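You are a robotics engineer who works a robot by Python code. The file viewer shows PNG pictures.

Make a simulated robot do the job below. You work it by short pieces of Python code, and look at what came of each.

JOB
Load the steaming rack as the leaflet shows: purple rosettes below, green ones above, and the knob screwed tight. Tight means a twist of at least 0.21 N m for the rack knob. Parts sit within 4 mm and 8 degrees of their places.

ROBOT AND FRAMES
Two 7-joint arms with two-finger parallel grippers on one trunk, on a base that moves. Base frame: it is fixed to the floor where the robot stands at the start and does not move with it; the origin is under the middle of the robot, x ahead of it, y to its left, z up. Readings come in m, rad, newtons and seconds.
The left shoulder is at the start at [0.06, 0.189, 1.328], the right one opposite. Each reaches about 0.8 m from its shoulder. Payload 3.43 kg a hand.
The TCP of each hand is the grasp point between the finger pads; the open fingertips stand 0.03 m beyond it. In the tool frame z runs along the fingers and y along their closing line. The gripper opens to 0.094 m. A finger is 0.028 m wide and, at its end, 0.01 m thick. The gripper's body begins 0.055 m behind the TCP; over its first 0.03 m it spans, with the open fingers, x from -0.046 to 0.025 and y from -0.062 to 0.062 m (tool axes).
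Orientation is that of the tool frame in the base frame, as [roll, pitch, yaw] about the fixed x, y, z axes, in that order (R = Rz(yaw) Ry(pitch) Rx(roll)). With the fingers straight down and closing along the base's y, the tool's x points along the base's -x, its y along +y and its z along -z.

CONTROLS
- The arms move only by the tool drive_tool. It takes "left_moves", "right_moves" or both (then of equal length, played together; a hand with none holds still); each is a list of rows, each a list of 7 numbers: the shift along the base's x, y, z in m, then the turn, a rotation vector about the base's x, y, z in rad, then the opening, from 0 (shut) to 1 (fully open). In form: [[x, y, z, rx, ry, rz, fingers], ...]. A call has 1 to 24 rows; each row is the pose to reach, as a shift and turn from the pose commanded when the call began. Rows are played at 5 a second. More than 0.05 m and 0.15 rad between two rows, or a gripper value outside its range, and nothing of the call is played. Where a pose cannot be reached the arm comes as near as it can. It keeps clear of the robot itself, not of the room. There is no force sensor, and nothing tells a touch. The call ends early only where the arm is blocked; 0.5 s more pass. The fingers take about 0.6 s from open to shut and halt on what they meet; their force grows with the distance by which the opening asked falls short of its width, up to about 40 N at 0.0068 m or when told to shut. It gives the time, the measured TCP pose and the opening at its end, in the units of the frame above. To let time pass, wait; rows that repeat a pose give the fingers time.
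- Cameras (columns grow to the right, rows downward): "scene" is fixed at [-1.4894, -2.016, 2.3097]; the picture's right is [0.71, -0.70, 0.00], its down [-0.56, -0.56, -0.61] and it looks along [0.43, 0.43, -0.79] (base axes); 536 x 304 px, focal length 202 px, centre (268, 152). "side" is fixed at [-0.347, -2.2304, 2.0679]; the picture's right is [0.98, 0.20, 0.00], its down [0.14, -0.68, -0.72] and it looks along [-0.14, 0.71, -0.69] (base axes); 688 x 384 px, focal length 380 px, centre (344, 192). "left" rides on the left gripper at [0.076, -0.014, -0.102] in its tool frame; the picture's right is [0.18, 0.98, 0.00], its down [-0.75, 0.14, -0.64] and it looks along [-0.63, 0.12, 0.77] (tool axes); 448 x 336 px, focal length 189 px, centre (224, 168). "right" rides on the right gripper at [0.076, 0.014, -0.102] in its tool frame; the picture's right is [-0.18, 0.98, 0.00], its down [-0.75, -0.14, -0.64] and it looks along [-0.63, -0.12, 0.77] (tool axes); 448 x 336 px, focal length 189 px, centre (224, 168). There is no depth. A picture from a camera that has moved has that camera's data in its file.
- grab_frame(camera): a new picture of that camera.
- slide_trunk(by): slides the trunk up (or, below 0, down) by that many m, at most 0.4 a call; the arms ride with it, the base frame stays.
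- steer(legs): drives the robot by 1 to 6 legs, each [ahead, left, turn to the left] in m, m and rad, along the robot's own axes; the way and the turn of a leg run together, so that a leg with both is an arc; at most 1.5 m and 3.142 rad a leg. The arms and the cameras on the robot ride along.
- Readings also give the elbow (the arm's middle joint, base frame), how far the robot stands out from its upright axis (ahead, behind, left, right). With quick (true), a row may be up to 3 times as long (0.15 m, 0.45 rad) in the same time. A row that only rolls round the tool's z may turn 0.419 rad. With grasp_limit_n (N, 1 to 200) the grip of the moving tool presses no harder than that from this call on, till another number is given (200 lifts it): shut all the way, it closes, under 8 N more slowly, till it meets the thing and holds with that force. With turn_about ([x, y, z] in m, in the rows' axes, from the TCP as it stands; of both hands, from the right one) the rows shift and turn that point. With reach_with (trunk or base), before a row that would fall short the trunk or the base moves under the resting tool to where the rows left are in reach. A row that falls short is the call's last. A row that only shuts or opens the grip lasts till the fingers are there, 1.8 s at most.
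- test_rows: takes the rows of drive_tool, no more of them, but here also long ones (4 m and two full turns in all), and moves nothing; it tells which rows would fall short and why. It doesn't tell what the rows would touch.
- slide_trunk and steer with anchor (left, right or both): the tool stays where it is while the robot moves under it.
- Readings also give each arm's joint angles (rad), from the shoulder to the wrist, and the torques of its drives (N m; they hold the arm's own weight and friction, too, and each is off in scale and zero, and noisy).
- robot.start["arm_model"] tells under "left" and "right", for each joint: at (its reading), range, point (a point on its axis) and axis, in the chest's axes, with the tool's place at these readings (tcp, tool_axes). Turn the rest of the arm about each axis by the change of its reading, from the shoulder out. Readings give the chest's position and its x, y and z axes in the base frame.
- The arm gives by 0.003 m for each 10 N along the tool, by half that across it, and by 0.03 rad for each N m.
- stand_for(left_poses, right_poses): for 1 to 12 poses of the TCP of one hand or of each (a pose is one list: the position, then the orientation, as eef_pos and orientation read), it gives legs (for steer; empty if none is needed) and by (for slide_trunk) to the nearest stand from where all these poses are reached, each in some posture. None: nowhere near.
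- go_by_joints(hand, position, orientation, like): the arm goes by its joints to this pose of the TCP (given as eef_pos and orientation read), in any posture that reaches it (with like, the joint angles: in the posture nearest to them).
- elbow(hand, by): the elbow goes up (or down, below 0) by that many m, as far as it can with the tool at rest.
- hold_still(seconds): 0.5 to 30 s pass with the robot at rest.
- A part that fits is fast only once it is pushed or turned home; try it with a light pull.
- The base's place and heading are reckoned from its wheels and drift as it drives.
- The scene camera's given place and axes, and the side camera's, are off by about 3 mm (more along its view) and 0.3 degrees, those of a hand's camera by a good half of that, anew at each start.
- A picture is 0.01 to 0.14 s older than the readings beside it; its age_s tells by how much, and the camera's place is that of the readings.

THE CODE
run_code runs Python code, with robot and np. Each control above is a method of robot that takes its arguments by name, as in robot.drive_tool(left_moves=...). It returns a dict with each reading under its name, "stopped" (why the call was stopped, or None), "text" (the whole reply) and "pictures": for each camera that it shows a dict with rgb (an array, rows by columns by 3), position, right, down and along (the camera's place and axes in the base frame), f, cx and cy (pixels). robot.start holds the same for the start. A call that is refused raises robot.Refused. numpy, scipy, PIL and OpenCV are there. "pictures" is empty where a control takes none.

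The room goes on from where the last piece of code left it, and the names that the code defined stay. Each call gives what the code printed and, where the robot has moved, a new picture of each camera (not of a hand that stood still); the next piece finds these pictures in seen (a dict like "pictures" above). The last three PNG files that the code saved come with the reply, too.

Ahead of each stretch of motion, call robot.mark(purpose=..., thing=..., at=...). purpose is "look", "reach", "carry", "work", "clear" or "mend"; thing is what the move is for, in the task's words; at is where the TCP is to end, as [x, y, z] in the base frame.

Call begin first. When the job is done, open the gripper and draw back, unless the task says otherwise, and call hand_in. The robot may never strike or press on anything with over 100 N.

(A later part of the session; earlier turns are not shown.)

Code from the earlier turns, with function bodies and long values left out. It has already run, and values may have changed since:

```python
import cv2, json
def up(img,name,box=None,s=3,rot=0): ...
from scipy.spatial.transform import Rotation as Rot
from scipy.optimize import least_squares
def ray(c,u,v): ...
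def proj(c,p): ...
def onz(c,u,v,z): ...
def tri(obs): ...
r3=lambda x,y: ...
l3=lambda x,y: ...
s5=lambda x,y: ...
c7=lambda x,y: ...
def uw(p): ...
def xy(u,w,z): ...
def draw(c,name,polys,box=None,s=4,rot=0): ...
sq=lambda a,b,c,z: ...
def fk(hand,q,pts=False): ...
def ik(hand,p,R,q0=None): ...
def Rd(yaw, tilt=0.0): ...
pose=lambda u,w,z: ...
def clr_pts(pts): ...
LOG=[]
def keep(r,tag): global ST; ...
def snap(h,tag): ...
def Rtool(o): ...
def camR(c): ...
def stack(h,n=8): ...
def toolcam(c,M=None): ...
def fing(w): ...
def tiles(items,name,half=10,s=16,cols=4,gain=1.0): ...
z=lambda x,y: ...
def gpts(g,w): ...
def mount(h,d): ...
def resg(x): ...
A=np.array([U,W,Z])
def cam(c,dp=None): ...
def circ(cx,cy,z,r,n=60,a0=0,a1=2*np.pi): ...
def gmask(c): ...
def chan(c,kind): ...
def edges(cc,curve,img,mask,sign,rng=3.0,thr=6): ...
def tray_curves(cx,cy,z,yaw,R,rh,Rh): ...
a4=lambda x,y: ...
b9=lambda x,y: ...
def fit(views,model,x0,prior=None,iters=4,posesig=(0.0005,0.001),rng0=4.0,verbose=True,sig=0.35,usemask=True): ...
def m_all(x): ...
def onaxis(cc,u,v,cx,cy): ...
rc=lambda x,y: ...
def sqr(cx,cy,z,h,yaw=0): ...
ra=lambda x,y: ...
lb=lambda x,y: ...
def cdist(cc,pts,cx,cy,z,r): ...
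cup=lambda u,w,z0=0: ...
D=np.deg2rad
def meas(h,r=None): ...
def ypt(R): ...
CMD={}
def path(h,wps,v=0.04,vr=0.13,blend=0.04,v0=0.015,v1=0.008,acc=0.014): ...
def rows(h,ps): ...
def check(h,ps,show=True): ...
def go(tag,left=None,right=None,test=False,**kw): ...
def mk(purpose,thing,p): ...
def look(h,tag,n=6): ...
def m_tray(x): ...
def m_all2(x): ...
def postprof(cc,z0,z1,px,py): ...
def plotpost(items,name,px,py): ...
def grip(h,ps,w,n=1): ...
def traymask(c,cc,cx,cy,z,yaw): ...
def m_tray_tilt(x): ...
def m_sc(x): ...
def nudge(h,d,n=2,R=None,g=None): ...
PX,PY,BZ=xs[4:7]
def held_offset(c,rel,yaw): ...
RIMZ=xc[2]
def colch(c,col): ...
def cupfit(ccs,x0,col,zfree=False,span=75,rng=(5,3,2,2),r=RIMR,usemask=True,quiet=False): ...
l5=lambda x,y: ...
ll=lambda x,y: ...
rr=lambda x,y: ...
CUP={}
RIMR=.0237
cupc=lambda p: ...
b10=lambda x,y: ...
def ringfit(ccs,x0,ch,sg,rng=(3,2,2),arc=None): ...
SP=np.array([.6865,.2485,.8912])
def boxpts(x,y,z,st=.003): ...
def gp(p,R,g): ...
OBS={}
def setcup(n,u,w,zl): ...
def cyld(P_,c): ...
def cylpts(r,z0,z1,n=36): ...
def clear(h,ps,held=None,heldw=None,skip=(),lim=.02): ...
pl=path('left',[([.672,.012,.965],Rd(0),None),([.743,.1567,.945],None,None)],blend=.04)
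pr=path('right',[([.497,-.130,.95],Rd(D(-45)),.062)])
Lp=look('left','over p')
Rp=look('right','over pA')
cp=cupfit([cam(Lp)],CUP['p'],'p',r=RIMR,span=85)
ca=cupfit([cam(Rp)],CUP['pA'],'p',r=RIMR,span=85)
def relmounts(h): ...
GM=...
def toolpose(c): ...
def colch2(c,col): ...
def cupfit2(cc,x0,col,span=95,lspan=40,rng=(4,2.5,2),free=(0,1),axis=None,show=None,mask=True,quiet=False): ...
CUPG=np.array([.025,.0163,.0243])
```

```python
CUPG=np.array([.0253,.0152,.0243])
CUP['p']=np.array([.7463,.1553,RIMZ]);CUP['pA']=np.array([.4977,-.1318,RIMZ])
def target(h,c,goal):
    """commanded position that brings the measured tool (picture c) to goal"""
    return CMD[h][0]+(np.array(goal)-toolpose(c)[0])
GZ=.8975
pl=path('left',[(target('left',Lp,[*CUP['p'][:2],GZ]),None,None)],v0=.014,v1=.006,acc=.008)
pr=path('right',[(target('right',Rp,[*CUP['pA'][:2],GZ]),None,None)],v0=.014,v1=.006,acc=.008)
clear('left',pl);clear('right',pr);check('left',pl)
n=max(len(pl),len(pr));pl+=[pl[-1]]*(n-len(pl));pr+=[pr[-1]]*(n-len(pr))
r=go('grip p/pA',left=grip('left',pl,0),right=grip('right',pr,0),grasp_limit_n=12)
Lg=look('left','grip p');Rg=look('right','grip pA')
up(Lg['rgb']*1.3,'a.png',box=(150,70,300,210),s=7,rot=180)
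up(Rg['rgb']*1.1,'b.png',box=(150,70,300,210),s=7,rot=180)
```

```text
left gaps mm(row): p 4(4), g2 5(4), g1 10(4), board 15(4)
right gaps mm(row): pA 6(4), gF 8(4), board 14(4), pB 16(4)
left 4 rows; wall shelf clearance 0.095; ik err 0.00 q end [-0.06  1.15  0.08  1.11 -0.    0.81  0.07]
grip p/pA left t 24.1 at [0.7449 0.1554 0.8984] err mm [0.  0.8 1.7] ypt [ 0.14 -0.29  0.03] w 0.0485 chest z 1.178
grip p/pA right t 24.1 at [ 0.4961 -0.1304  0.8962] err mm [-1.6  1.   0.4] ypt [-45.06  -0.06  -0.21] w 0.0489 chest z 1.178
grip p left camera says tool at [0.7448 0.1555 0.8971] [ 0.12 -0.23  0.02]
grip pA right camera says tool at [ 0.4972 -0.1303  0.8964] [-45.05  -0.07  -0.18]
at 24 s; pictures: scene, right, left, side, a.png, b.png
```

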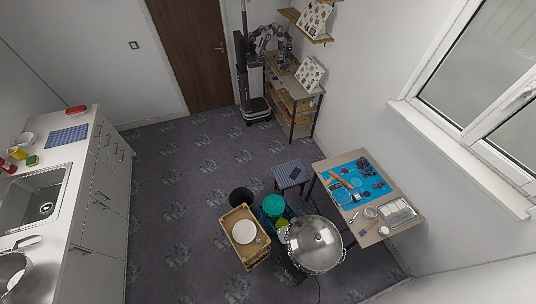

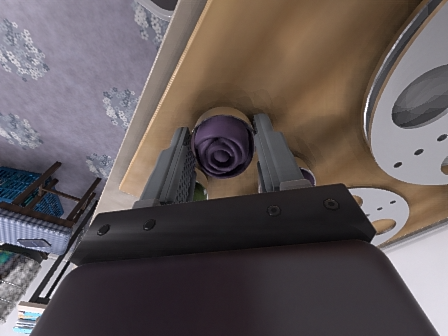

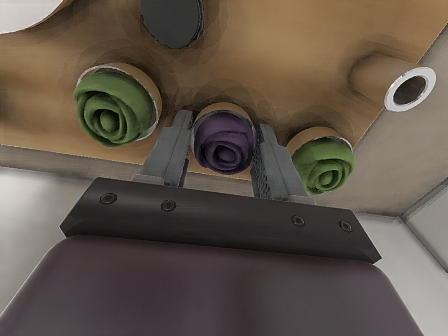

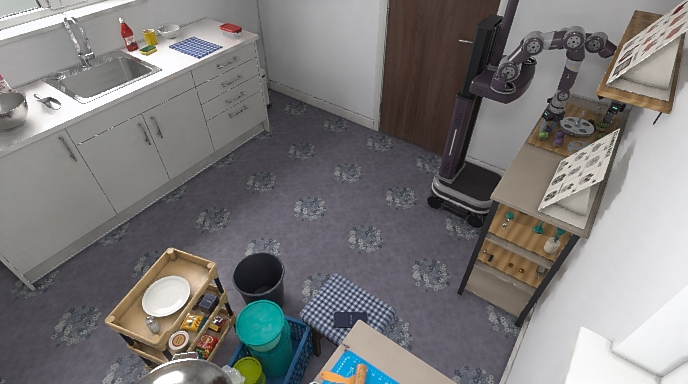

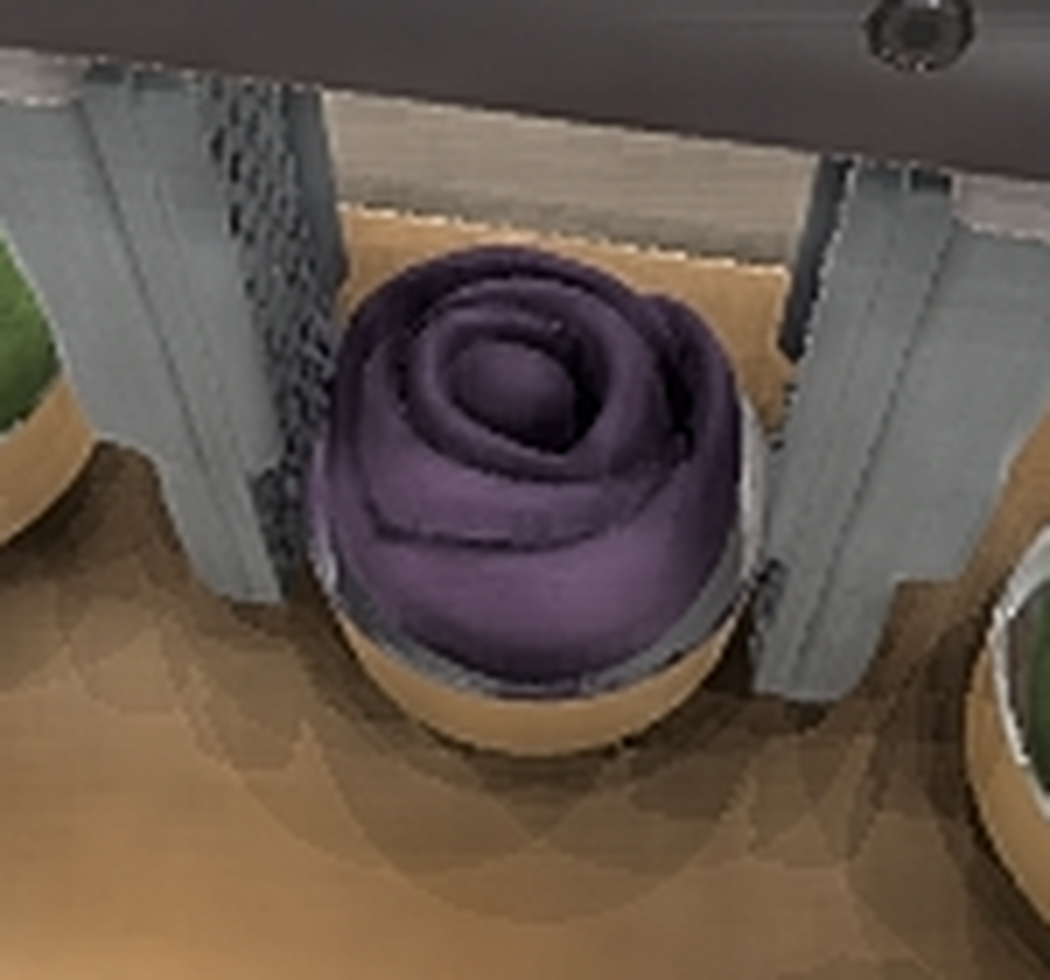

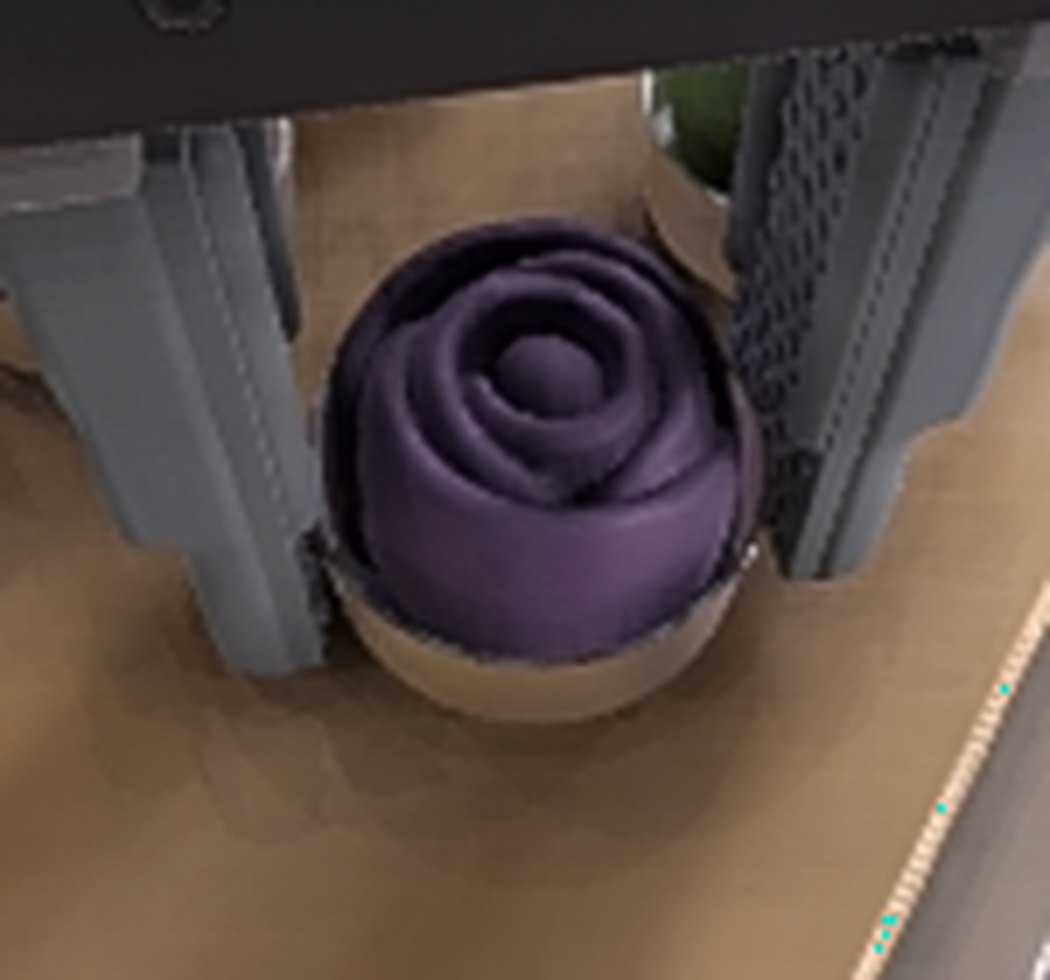

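```python
HELD={}
def inhand(h,c,n,show=None,axis=None):
    p,R=toolpose(c);x=cupfit2(cam(c),CUP[n],n[0],span=62,lspan=42,show=show,mask=False)
    HELD[h]=dict(name=n,rim=R.T@(x[:3]-p),R=R.T.copy());print(h,'rim in tool frame mm',HELD[h]['rim']*1e3);return x
inhand('left',Lg,'p','a.png');inhand('right',Rg,'pA','b.png')
def heldpts(h):
    H=HELD[h];P_=np.vstack([cylpts(.025,-.0155,0),cylpts(.0195,-.026,-.0155),cylpts(.021,0,.018)])
    return P_@H['R'].T+H['rim']
T1=np.array([PX,PY,.8785,.003])
def hole(T,k):
    a=T[3]+D(dict(FL=45,NL=135,NR=-135,FR=-45)[k]);return np.array([T[0]+.0548*np.cos(a),T[1]+.0548*np.sin(a),T[2]])
def toolfor(h,R,rim): return np.array(rim)-R@HELD[h]['rim']
WALL=.0155
def overhole(h,T,k,R,gap): return toolfor(h,R,hole(T,k)+[0,0,WALL+gap])
del OBS['p'],OBS['pA']
g=overhole('left',T1,'FL',Rd(0),.017);print(g)
pl=path('left',[([.742,.155,.95],None,None),(g+[0,0,.02],None,None),(g,None,None)],blend=[.03,.02],v0=.012,v1=.006,acc=.012)
clear('left',pl,heldpts('left'),.049);check('left',pl)
```

```text
cup [0.7461 0.156  0.8779 0.0253 0.0152 0.0243] n 59 25 rms 0.63 mean rim -0.12 low 0.52
left rim in tool frame mm [-1.3103  0.5379 19.2059]
  cup [ 0.4977 -0.1322  0.8779  0.0253  0.0152  0.0243] n 58 25 rms 0.53 mean rim 0.02 low 0.20
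right rim in tool frame mm [-1.7443 -0.9434 18.4486]
[0.6585 0.0468 0.9302]
left gaps mm(row): held-board 2(1), held-tray1 6(8), g2 11(1), hub1 12(8), post 16(8), g1 16(1), board 18(1), held-hub1 18(8)
left 8 rows; wall shelf clearance 0.078; ik err 0.00 q end [-0.31  0.84  0.2   1.47 -0.    0.63  0.31]
at 24 s; pictures: a.png, b.png
```

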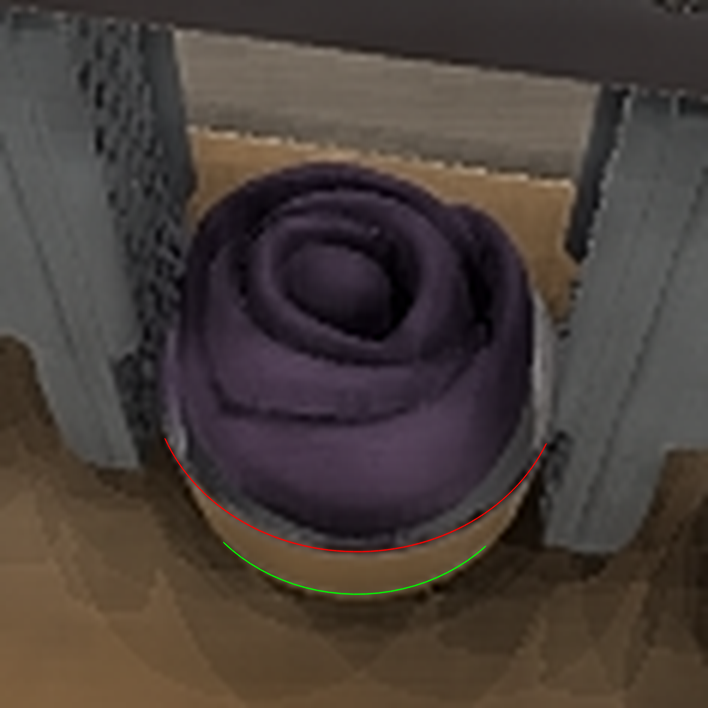

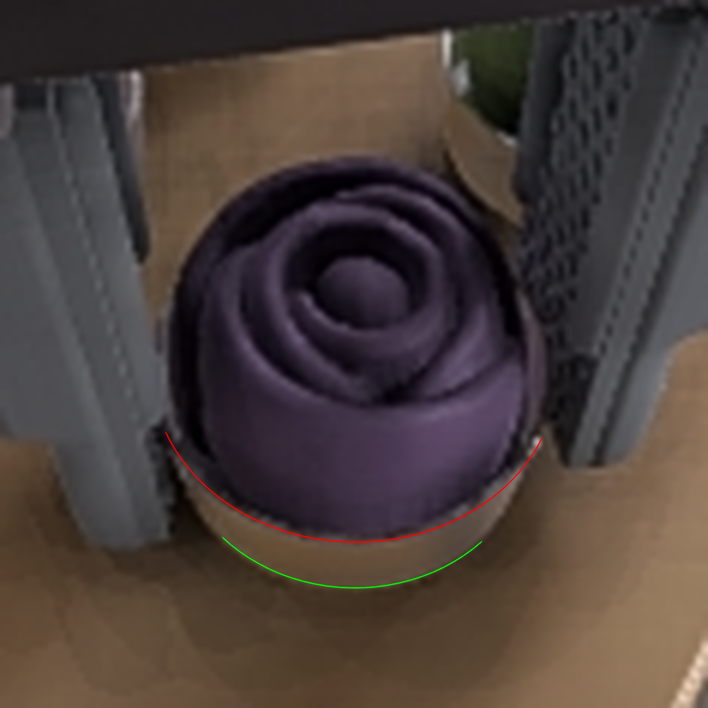

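```python
def occl(cc,names,held=None,pose=None):
    m=np.zeros(cc['rgb'].shape[:2],np.uint8);sets=[]
    for n in names:
        for c in OBS[n]: sets.append(np.vstack([circ(c[0],c[1],z,c[2]+.001,24) for z in (max(c[3],.85),c[4])]))
    if held is not None: sets.append(held@pose[1].T+pose[0])
    for P_ in sets:
        dep=(P_-cc['position'])@cc['along']
        if dep.min()<.01: continue
        cv2.fillConvexPoly(m,cv2.convexHull(np.round(np.clip(proj(cc,P_),-2000,2000)).astype(np.int32)),1)
    return cv2.dilate(m,np.ones((3,3),np.uint8))>0
def seetray(c,T,held=None,free=(0,1,2),names=None,show=None,holes=True,hsign=-1,zsig=.001):
    """the rack's tray in this picture's own (uncorrected) frame"""
    cc=cam(c);names=names if names is not None else [n for n in OBS if n not in ('board','tray1','tray2','trayU') and (np.hypot(OBS[n][0][0]-T[0],OBS[n][0][1]-T[1])<.08 and OBS[n][-1][4]>T[2]+.005)]
    c['extra']=occl(cc,names,held,toolpose(c))
    def m(x):
        cs=tray_curves(x[0],x[1],x[2],x[3],.0848,.0199,.0547)
        return [(cs[0][0],1,'b')]+([(cu,hsign,'b') for cu,_ in cs[1:]] if holes else [])
    x,d=fit([c],m,np.array(T,float),posesig=(1e-6,1e-6),prior=lambda x:[(x[2]-T[2])/zsig,(x[3]-T[3])/.01],verbose=False,rng0=3.5)
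    print('  tray',x,'shift mm',((x-T)[:3]*1e3).round(1))
    if show:
        d=dict(cc);d['rgb']=np.where(c['extra'][...,None],c['rgb']*.75,c['rgb']*1.15).clip(0,255).astype(np.uint8)
        draw(d,show,[cu for cu,_,_ in m(x)],box=(30,0,420,215),s=4,rot=180)
    return x
mk('carry','purple rosette',overhole('left',T1,'FL',Rd(0),0))
r=go('p over FL',left=pl)
Lh=look('left','p over FL')
T=seetray(Lh,T1,heldpts('left'),show='a.png')
p,R=toolpose(Lh);rim=p+R@HELD['left']['rim'];print('rim - hole mm',(rim-hole(T,'FL'))*1e3)
cupfit2(cam(Lh),rim,'p',span=55,lspan=42,mask=False)
```

```text
p over FL left t 26.1 at [0.6566 0.0458 0.93  ] err mm [-1.9 -1.  -0.2] ypt [ 0.14 -0.29  0.15] w 0.0485 chest z 1.178
p over FL left camera says tool at [0.6573 0.0468 0.9299] [ 0.15 -0.25  0.07]
  tray [0.6205 0.0091 0.8777 0.006 ] shift mm [-0.6  0.7 -0.8]
rim - hole mm [-0.4873 -0.7086 33.0133]
code38:23: RuntimeWarning: Mean of empty slice.
  if not quiet: print('  cup',x,'n',n0,len(E[1]),'rms %.2f'%np.sqrt(np.mean(s.fun**2)),'mean rim %.2f low %.2f'%(s.fun[:n0].mean(),s.fun[n0:].mean() if len(E[1]) else 0))
numpy/_core/_methods.py:144: RuntimeWarning: invalid value encountered in scalar divide
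  ret = ret.dtype.type(ret / rcount)
  cup [0.6583 0.047  0.9107 0.0253 0.0152 0.0243] n 0 25 rms 0.21 mean rim nan low -0.00
at 26 s; pictures: scene, left, side, a.png
```

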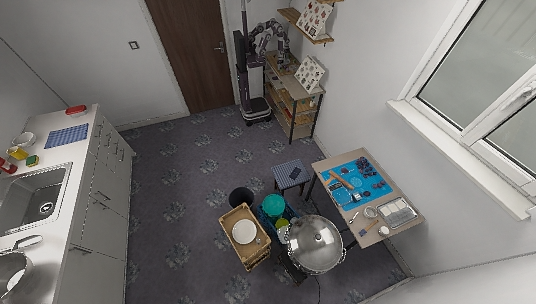

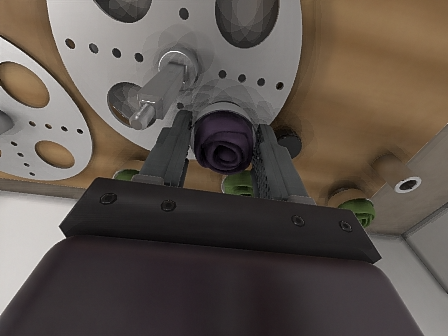

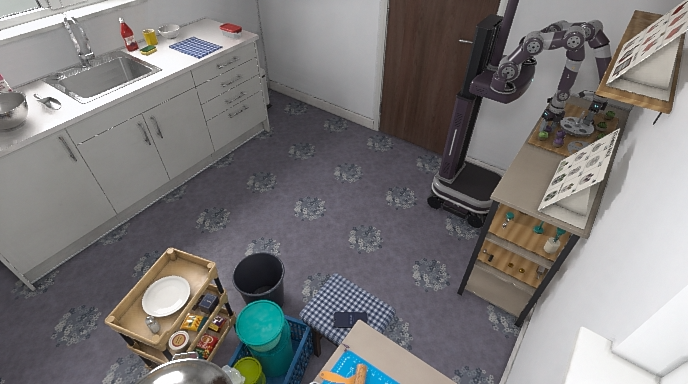

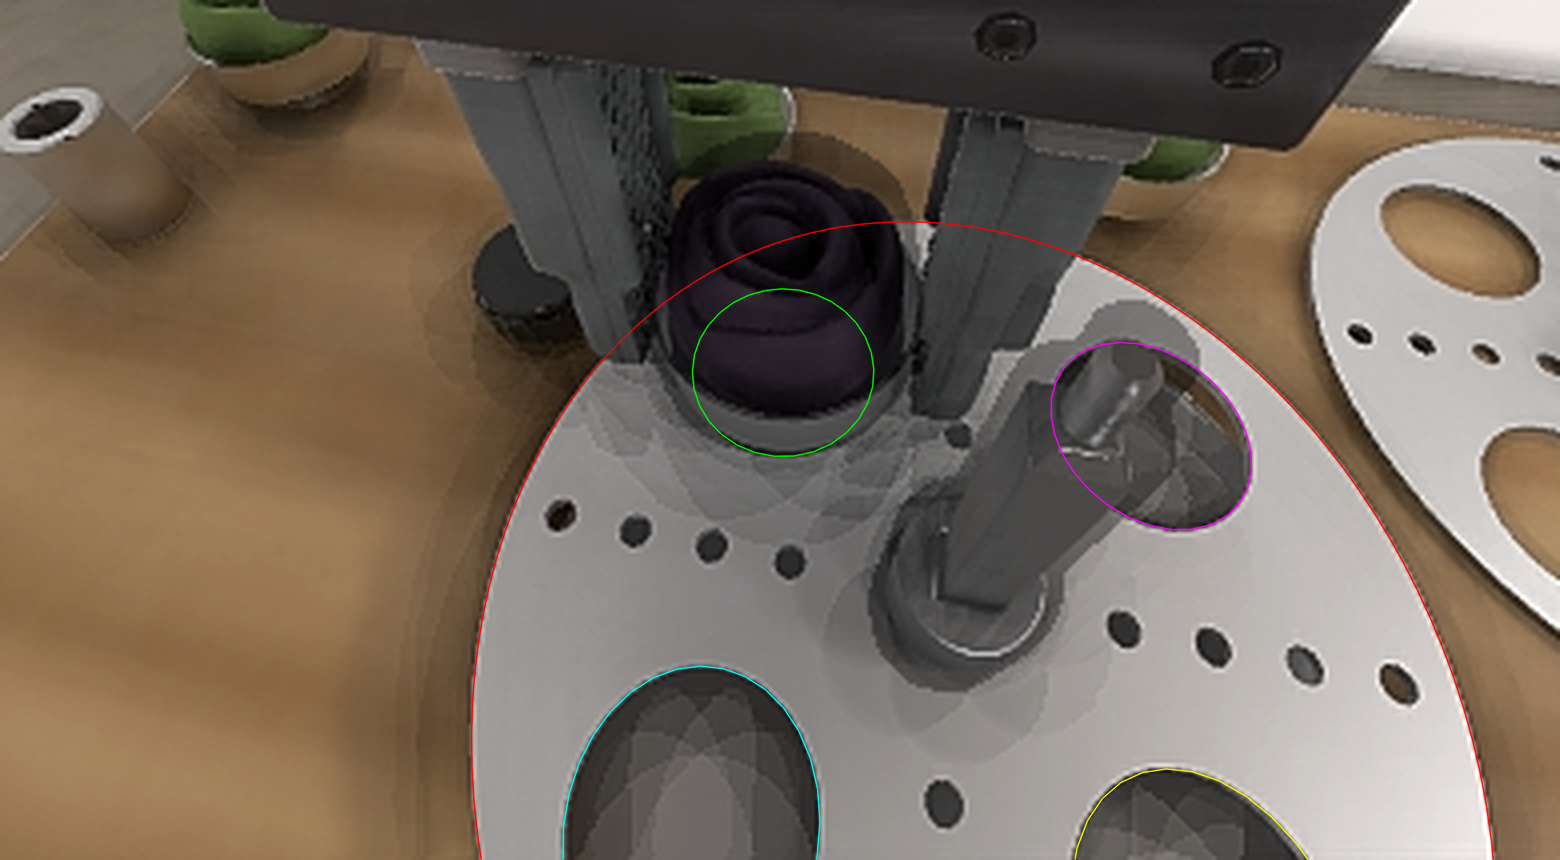

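```python
import warnings;warnings.filterwarnings('ignore')
def state(h,T0,k,tag,show=None,**kw):
    c=look(h,tag,4);T=seetray(c,T0,heldpts(h),show=show,**kw)
    p,R=toolpose(c);rim=p+R@HELD[h]['rim'];e=rim-hole(T,k)-[0,0,WALL];print('  cup - seat mm',(e*1e3).round(1))
    return c,T,e
def slipcheck(c0,c1,box=(205,125,245,170)):
    a,b=[cv2.cvtColor(c['rgb'],cv2.COLOR_RGB2GRAY).astype(np.float32)[box[1]:box[3],box[0]:box[2]] for c in (c0,c1)]
    a,b=[(v-v.mean())/v.std() for v in (a,b)]
    try:
        cc,M=cv2.findTransformECC(a,b,np.eye(2,3,dtype=np.float32),cv2.MOTION_TRANSLATION,(3,100,1e-5),None,1);print('  in-hand shift px',M[:,2].round(2),'corr %.2f'%cc)
    except cv2.error: print('  no match')
r=go('p enter',left=nudge('left',[.0003,.0006,-.012],3))
c,T,e=state('left',T1,'FL','p enter');slipcheck(Lh,c)
```

```text
p enter left t 27.1 at [0.6588 0.0468 0.9186] err mm [ 0.  -0.7  0.4] ypt [ 0.14 -0.29  0.03] w 0.0485 chest z 1.178
p enter left camera says tool at [0.6591 0.0468 0.9181] [ 0.11 -0.27  0.02]
  tray [0.6211 0.0089 0.8788 0.0057] shift mm [-0.1  0.4  0.3]
  cup - seat mm [ 0.7 -0.5  4.6]
  in-hand shift px [-0.03 -0.02] corr 0.99
at 27 s; pictures: scene, left, side
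```

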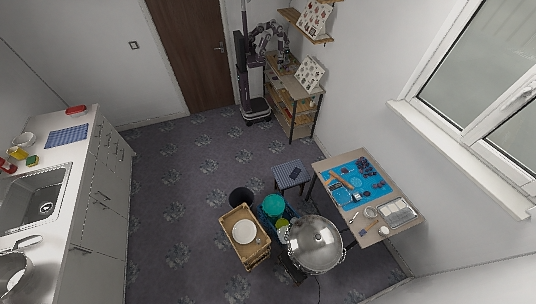

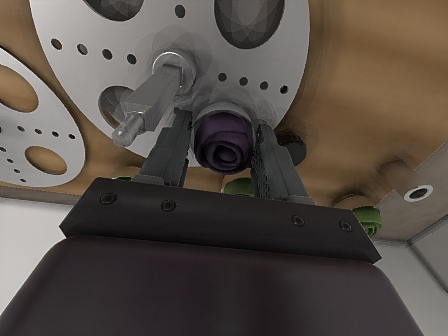

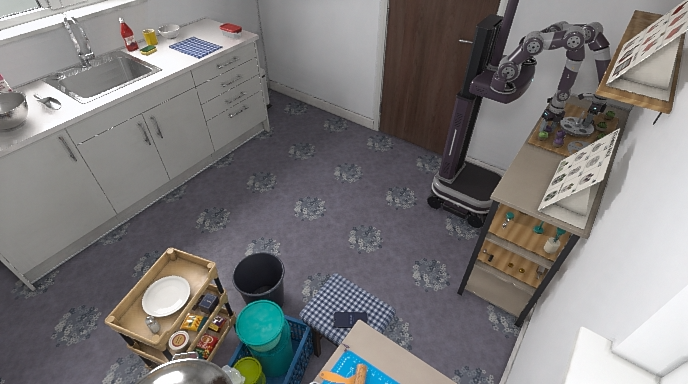

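```python
ps=nudge('left',[-.0004,.0003,-.0048],2)
r=go('p seat',left=grip('left',ps,.060))
c2,T,e=state('left',T1,'FL','p released');slipcheck(c,c2)
up(c2['rgb']*1.5,'a.png',box=(150,70,300,210),s=7,rot=180)
draw(cam(c2),'b.png',[circ(*(hole(T,'FL')+[0,0,WALL]),.025),circ(*hole(T,'FL'),.0245)],box=(170,85,280,185),s=9,rot=180)
```

```text
p seat left t 27.9 at [0.6593 0.0474 0.9142] err mm [ 0.9 -0.3  0.8] ypt [ 0.14 -0.29  0.03] w 0.0599 chest z 1.178
p released left camera says tool at [0.6588 0.0476 0.914 ] [ 0.15 -0.26  0.07]
  tray [0.6215 0.0089 0.8787 0.0067] shift mm [0.4 0.4 0.2]
  cup - seat mm [0.  0.2 0.6]
  in-hand shift px [-0.08  0.6 ] corr 0.95
at 28 s; pictures: scene, left, side, a.png, b.png
```

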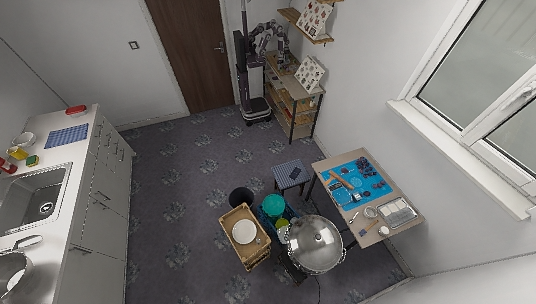

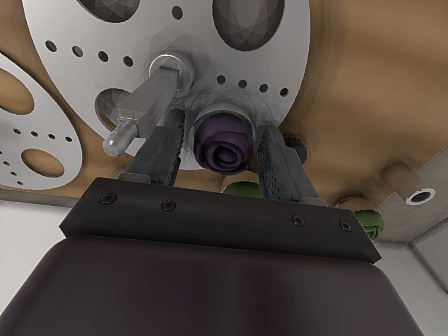

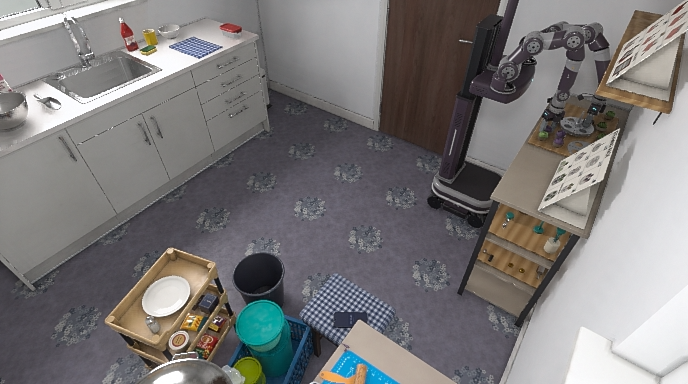

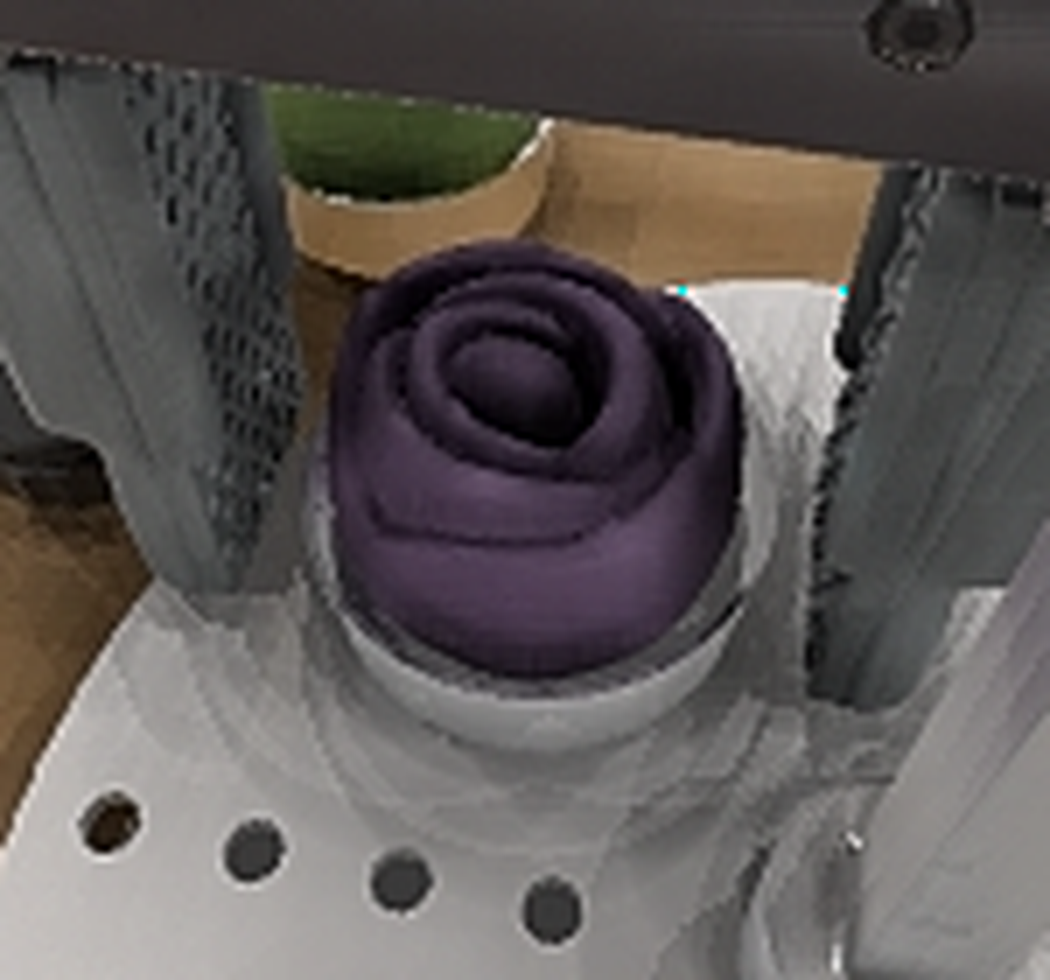

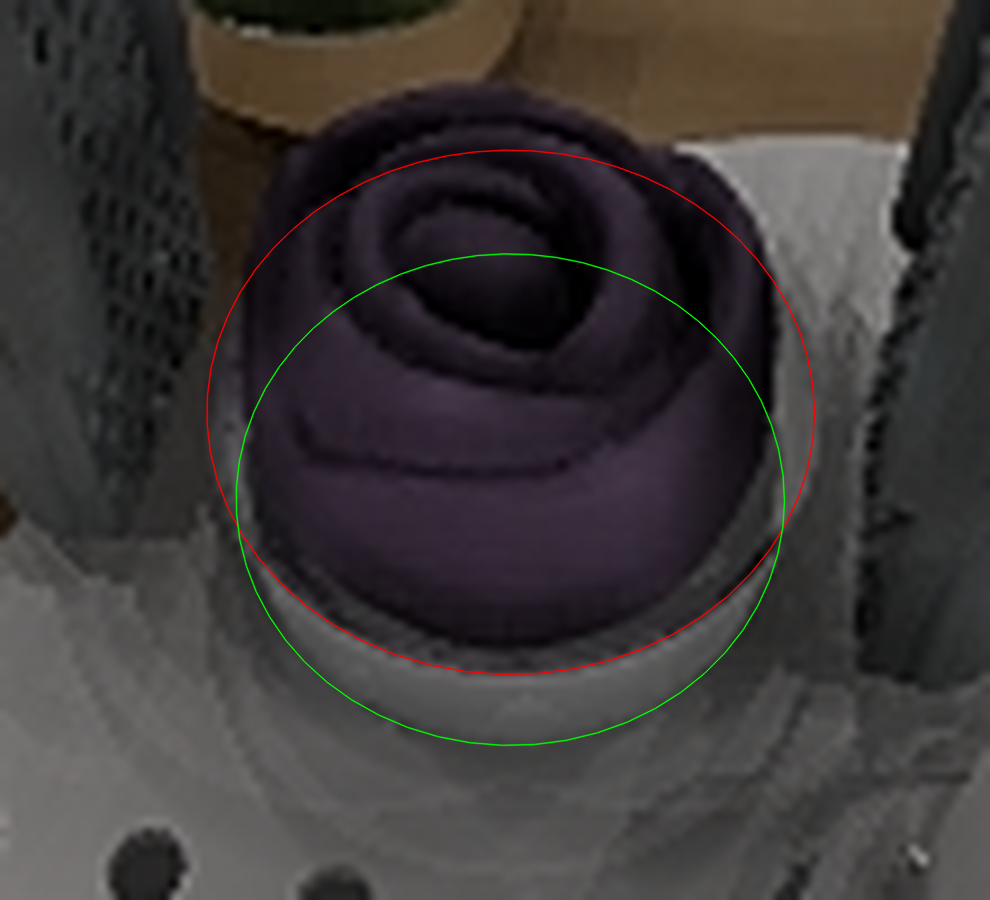

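```python
T1=np.array([.6211,.0089,.8785,.006]);setcup('cFL',*hole(T1,'FL'))
pL=CMD['left'][0]
pl=path('left',[(pL+[.002,.002,.055],None,None),([SP[0],SP[1],.95],Rd(0),.045)],blend=.03,v0=.014,acc=.014)
g=overhole('right',T1,'NL',Rd(D(-45)),.017)
pR=CMD['right'][0]
pr=path('right',[(pR+[0,.003,.058],None,None),(g+[-.002,.002,.02],None,None),(g,None,None)],blend=[.03,.025],v0=.012,v1=.006,acc=.012)
clear('left',pl);clear('right',pr,heldpts('right'),.049)
def handgap(pl,pr):
    n=max(len(pl),len(pr));a=list(pl)+[pl[-1]]*(n-len(pl));b=list(pr)+[pr[-1]]*(n-len(pr))
    from scipy.spatial import cKDTree
    print('hand to hand',[round(float(cKDTree(gp(*x)[::7]).query(gp(*y)[::7])[0].min()),3) for x,y in zip(a,b)])
handgap(pl,pr);go('t',left=pl,right=pr,test=True)
```

```text
left gaps mm(row): cFL 5(1), tray1 8(1), post 9(1), hub1 11(1), knob 17(1)
right gaps mm(row): held-board 2(1), held-tray1 6(10), gF 11(1), post 16(10), held-gF 16(1), board 17(1), pB 17(1), held-hub1 18(10)
hand to hand [0.078, 0.08, 0.089, 0.089, 0.09, 0.088, 0.08, 0.071, 0.069, 0.07]
left 10 rows; wall shelf clearance 0.075; ik err 0.00 q end [ 0.13  0.83  0.19  1.43 -0.    0.7  -0.13]
right 10 rows; wall shelf clearance 0.135; ik err 0.00 q end [-0.59  0.74  0.3   1.54  0.    0.56  1.37]
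every row is in reach
at 28 s; pictures: scene, side
```

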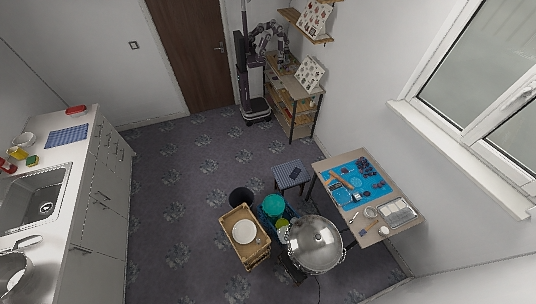

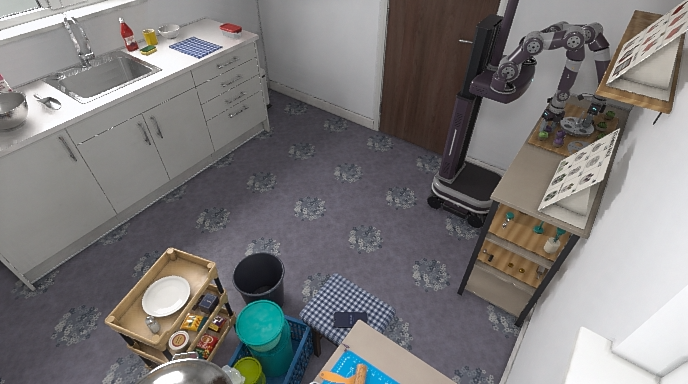

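```python
mk('carry','purple rosette',overhole('right',T1,'NL',Rd(D(-45)),0))
r=go('pA over NL',left=pl,right=pr)
Ls=look('left','over spacer')
c0,T,e=state('right',T1,'NL','pA over NL',show='a.png');slipcheck(Rg,c0)
up(Ls['rgb']*1.2,'b.png',box=(30,0,420,215),s=4,rot=180)
```

```text
pA over NL left t 32.1 at [0.6861 0.2478 0.9495] err mm [-0.4 -0.7 -0.5] ypt [-0.08 -0.11 -0.03] w 0.0493 chest z 1.1773
pA over NL right t 32.1 at [0.5814 0.0493 0.9299] err mm [-0.1  0.   0.5] ypt [-45.06  -0.06  -0.21] w 0.0489 chest z 1.1773
over spacer left camera says tool at [0.6867 0.2487 0.9495] [-0.01 -0.13 -0.05]
pA over NL right camera says tool at [0.5814 0.0493 0.9295] [-45.05  -0.04  -0.21]
  tray [0.6211 0.0077 0.8782 0.0054] shift mm [ 0.  -1.2 -0.3]
  cup - seat mm [-0.2  1.2 17.4]
  in-hand shift px [0.2  0.04] corr 0.85
at 32 s; pictures: scene, right, left, side, a.png, b.png
```

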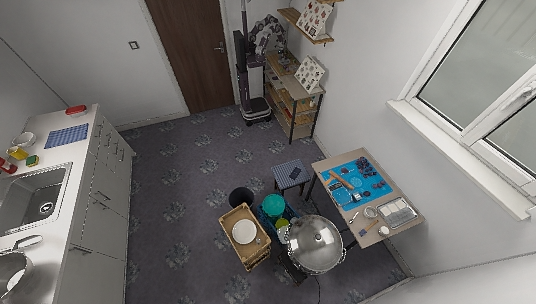

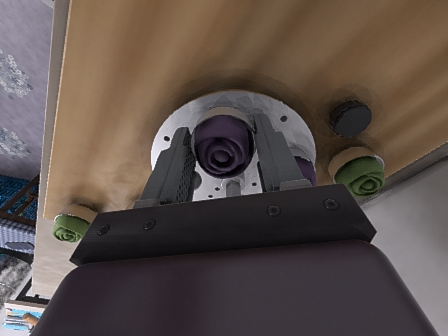

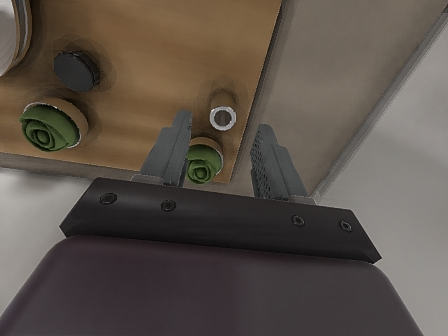

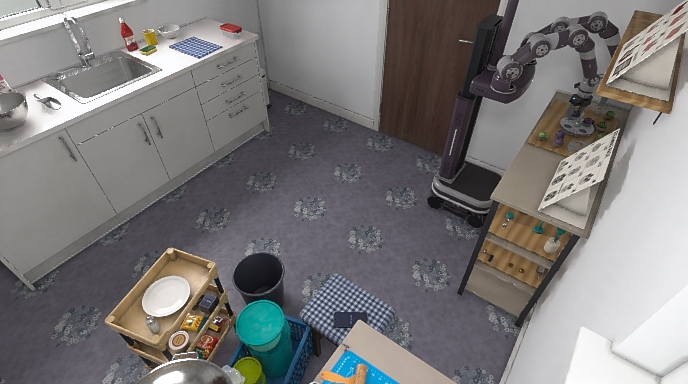

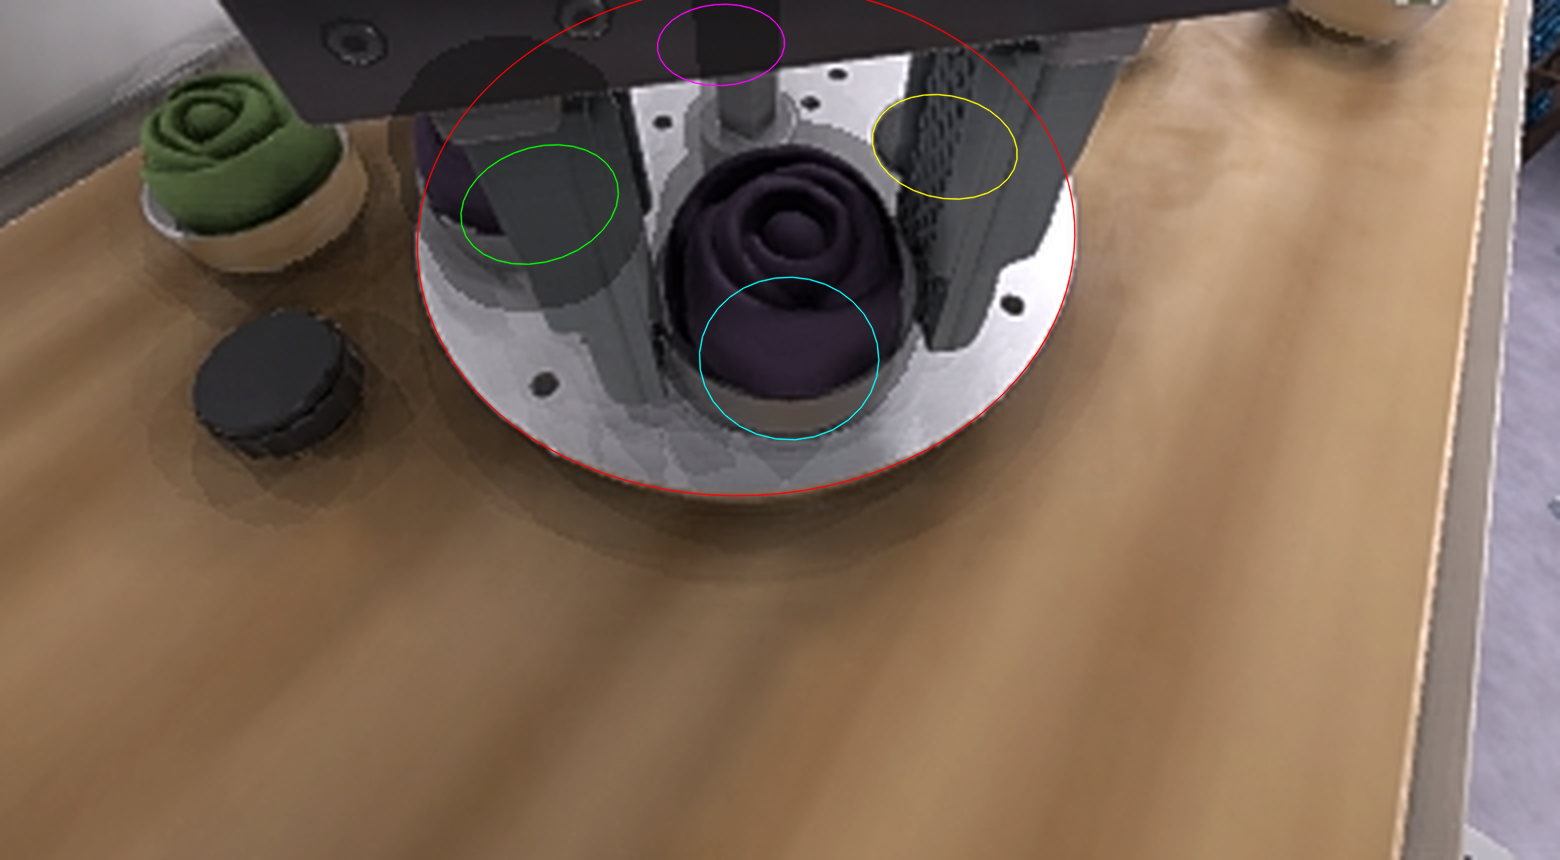

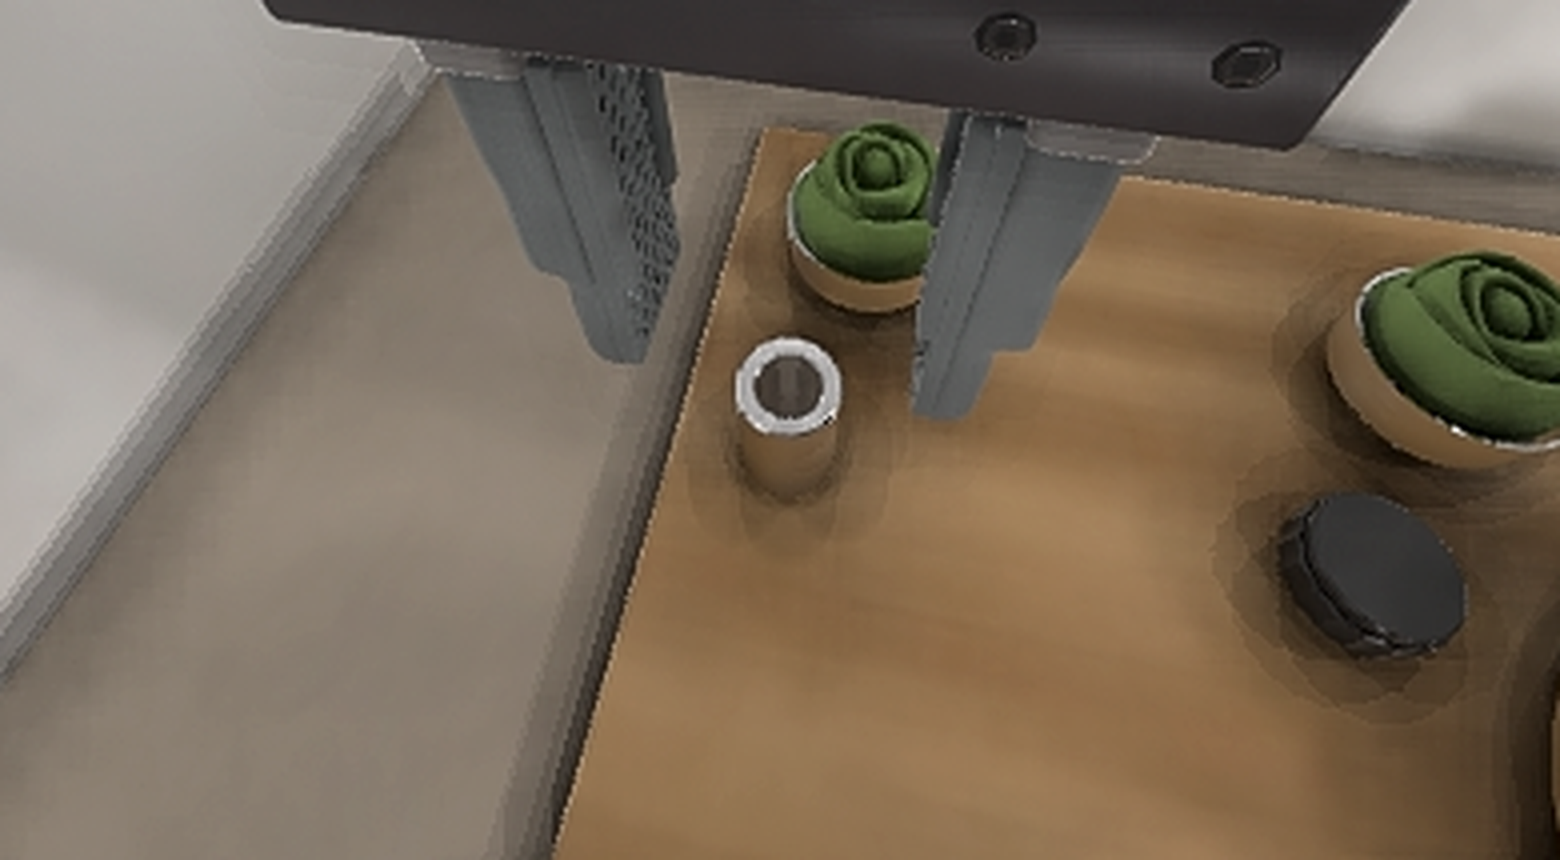

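```python
def lower(h,e,k=.8,extra=0.0):
    p,R,g=CMD[h];dxy=-np.array([e[0],e[1],0])*k;dz=e[2]+extra
    return [(p+dxy+[0,0,-dz*f],R,g) for f in (.22,.48,.78,1.0)]
ps=lower('right',e);clear('right',ps,None,.049)
r=go('pA seat',right=ps)
c1,T,e=state('right',T1,'NL','pA seat');slipcheck(c0,c1);print(r['right_joint torques'])
```

```text
right gaps mm(row): tray1 4(4), post 7(3)
pA seat right t 33.3 at [0.5815 0.0488 0.9132] err mm [-0.2  0.4  1.1] ypt [-45.    -0.    -0.32] w 0.0489 chest z 1.1773
pA seat right camera says tool at [0.5813 0.0482 0.9136] [-45.03   0.01  -0.33]
  tray [0.6211 0.007  0.8772 0.006 ] shift mm [ 0.  -1.9 -1.3]
  cup - seat mm [-0.3  0.7  2.5]
  in-hand shift px [-0.14  0.08] corr 0.98
[0.2, -14.23, -8.09, -2.71, 0.1, -0.09, 0.1]
at 33 s; pictures: scene, right, left, side
```

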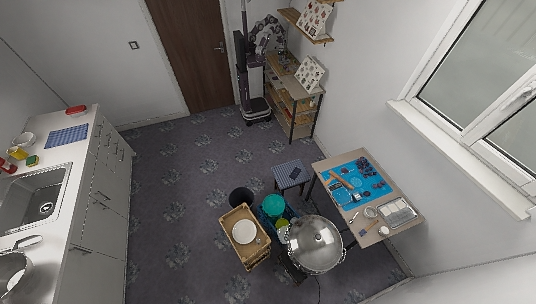

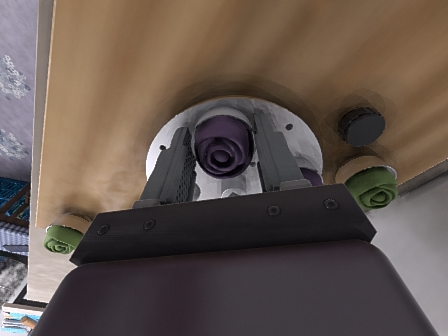

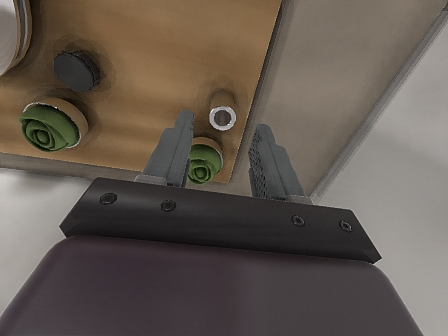

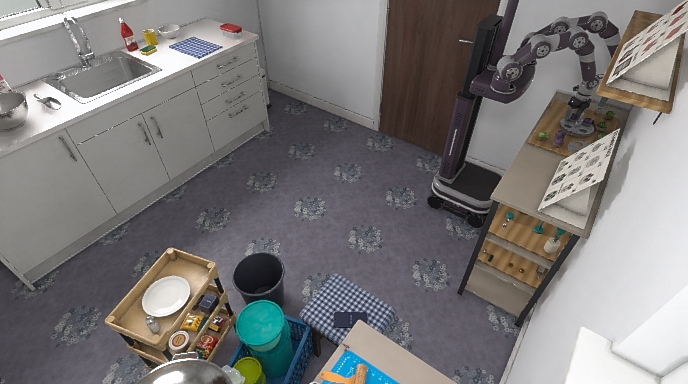

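```python
setcup('cNL',*hole(T1,'NL'))
pR=CMD['right'][0]
mk('clear','purple rosette',pR+[0,0,.05])
r=go('pA open',right=grip('right',[],.061))
c2=look('right','pA released',3);slipcheck(c1,c2)
pr=path('right',[(pR+[-.004,.002,.055],None,None),([.565,-.03,.965],Rd(D(-33)),None),([*CUP['pB'][:2],.95],Rd(D(-20)),.062)],blend=[.03,.04],v0=.014,acc=.014)
b=clear('right',pr);w,e_=check('right',pr)
if min(v for v,_ in b.values())>.003:
    mk('reach','purple rosette',[*CUP['pB'][:2],GZ])
    r=go('over pB',right=pr)
    ch=look('right','over pB',4);x=cupfit2(cam(ch),CUP['pB'],'p',show='a.png');print(x[:3]-CUP['pB'])
```

```text
pA open right t 34.1 at [0.5814 0.0482 0.9128] err mm [-0.4 -0.2  0.7] ypt [-44.95  -0.23  -0.09] w 0.0607 chest z 1.1773
pA released right camera says tool at [0.581  0.0478 0.913 ] [-44.95  -0.17  -0.1 ]
  in-hand shift px [ 0.99 -0.41] corr 0.92
right gaps mm(row): cNL 5(1), tray1 7(1), post 7(1), cFL 19(1)
right 9 rows; wall shelf clearance 0.123; ik err 0.00 q end [-0.15  0.48  0.41  1.86  0.    0.39  0.49]
over pB right t 37.7 at [ 0.5698 -0.1355  0.9509] err mm [0.3 0.3 0.9] ypt [-20.31  -0.06   0.26] w 0.0618 chest z 1.1783
over pB right camera says tool at [ 0.57   -0.1359  0.951 ] [-20.33  -0.09   0.25]
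  cup [ 0.5708 -0.1372  0.8779  0.0253  0.0152  0.0243] n 61 25 rms 0.40 mean rim 0.24 low -0.19
[ 0.0013 -0.0014  0.    ]
at 38 s; pictures: scene, right, side, a.png
```

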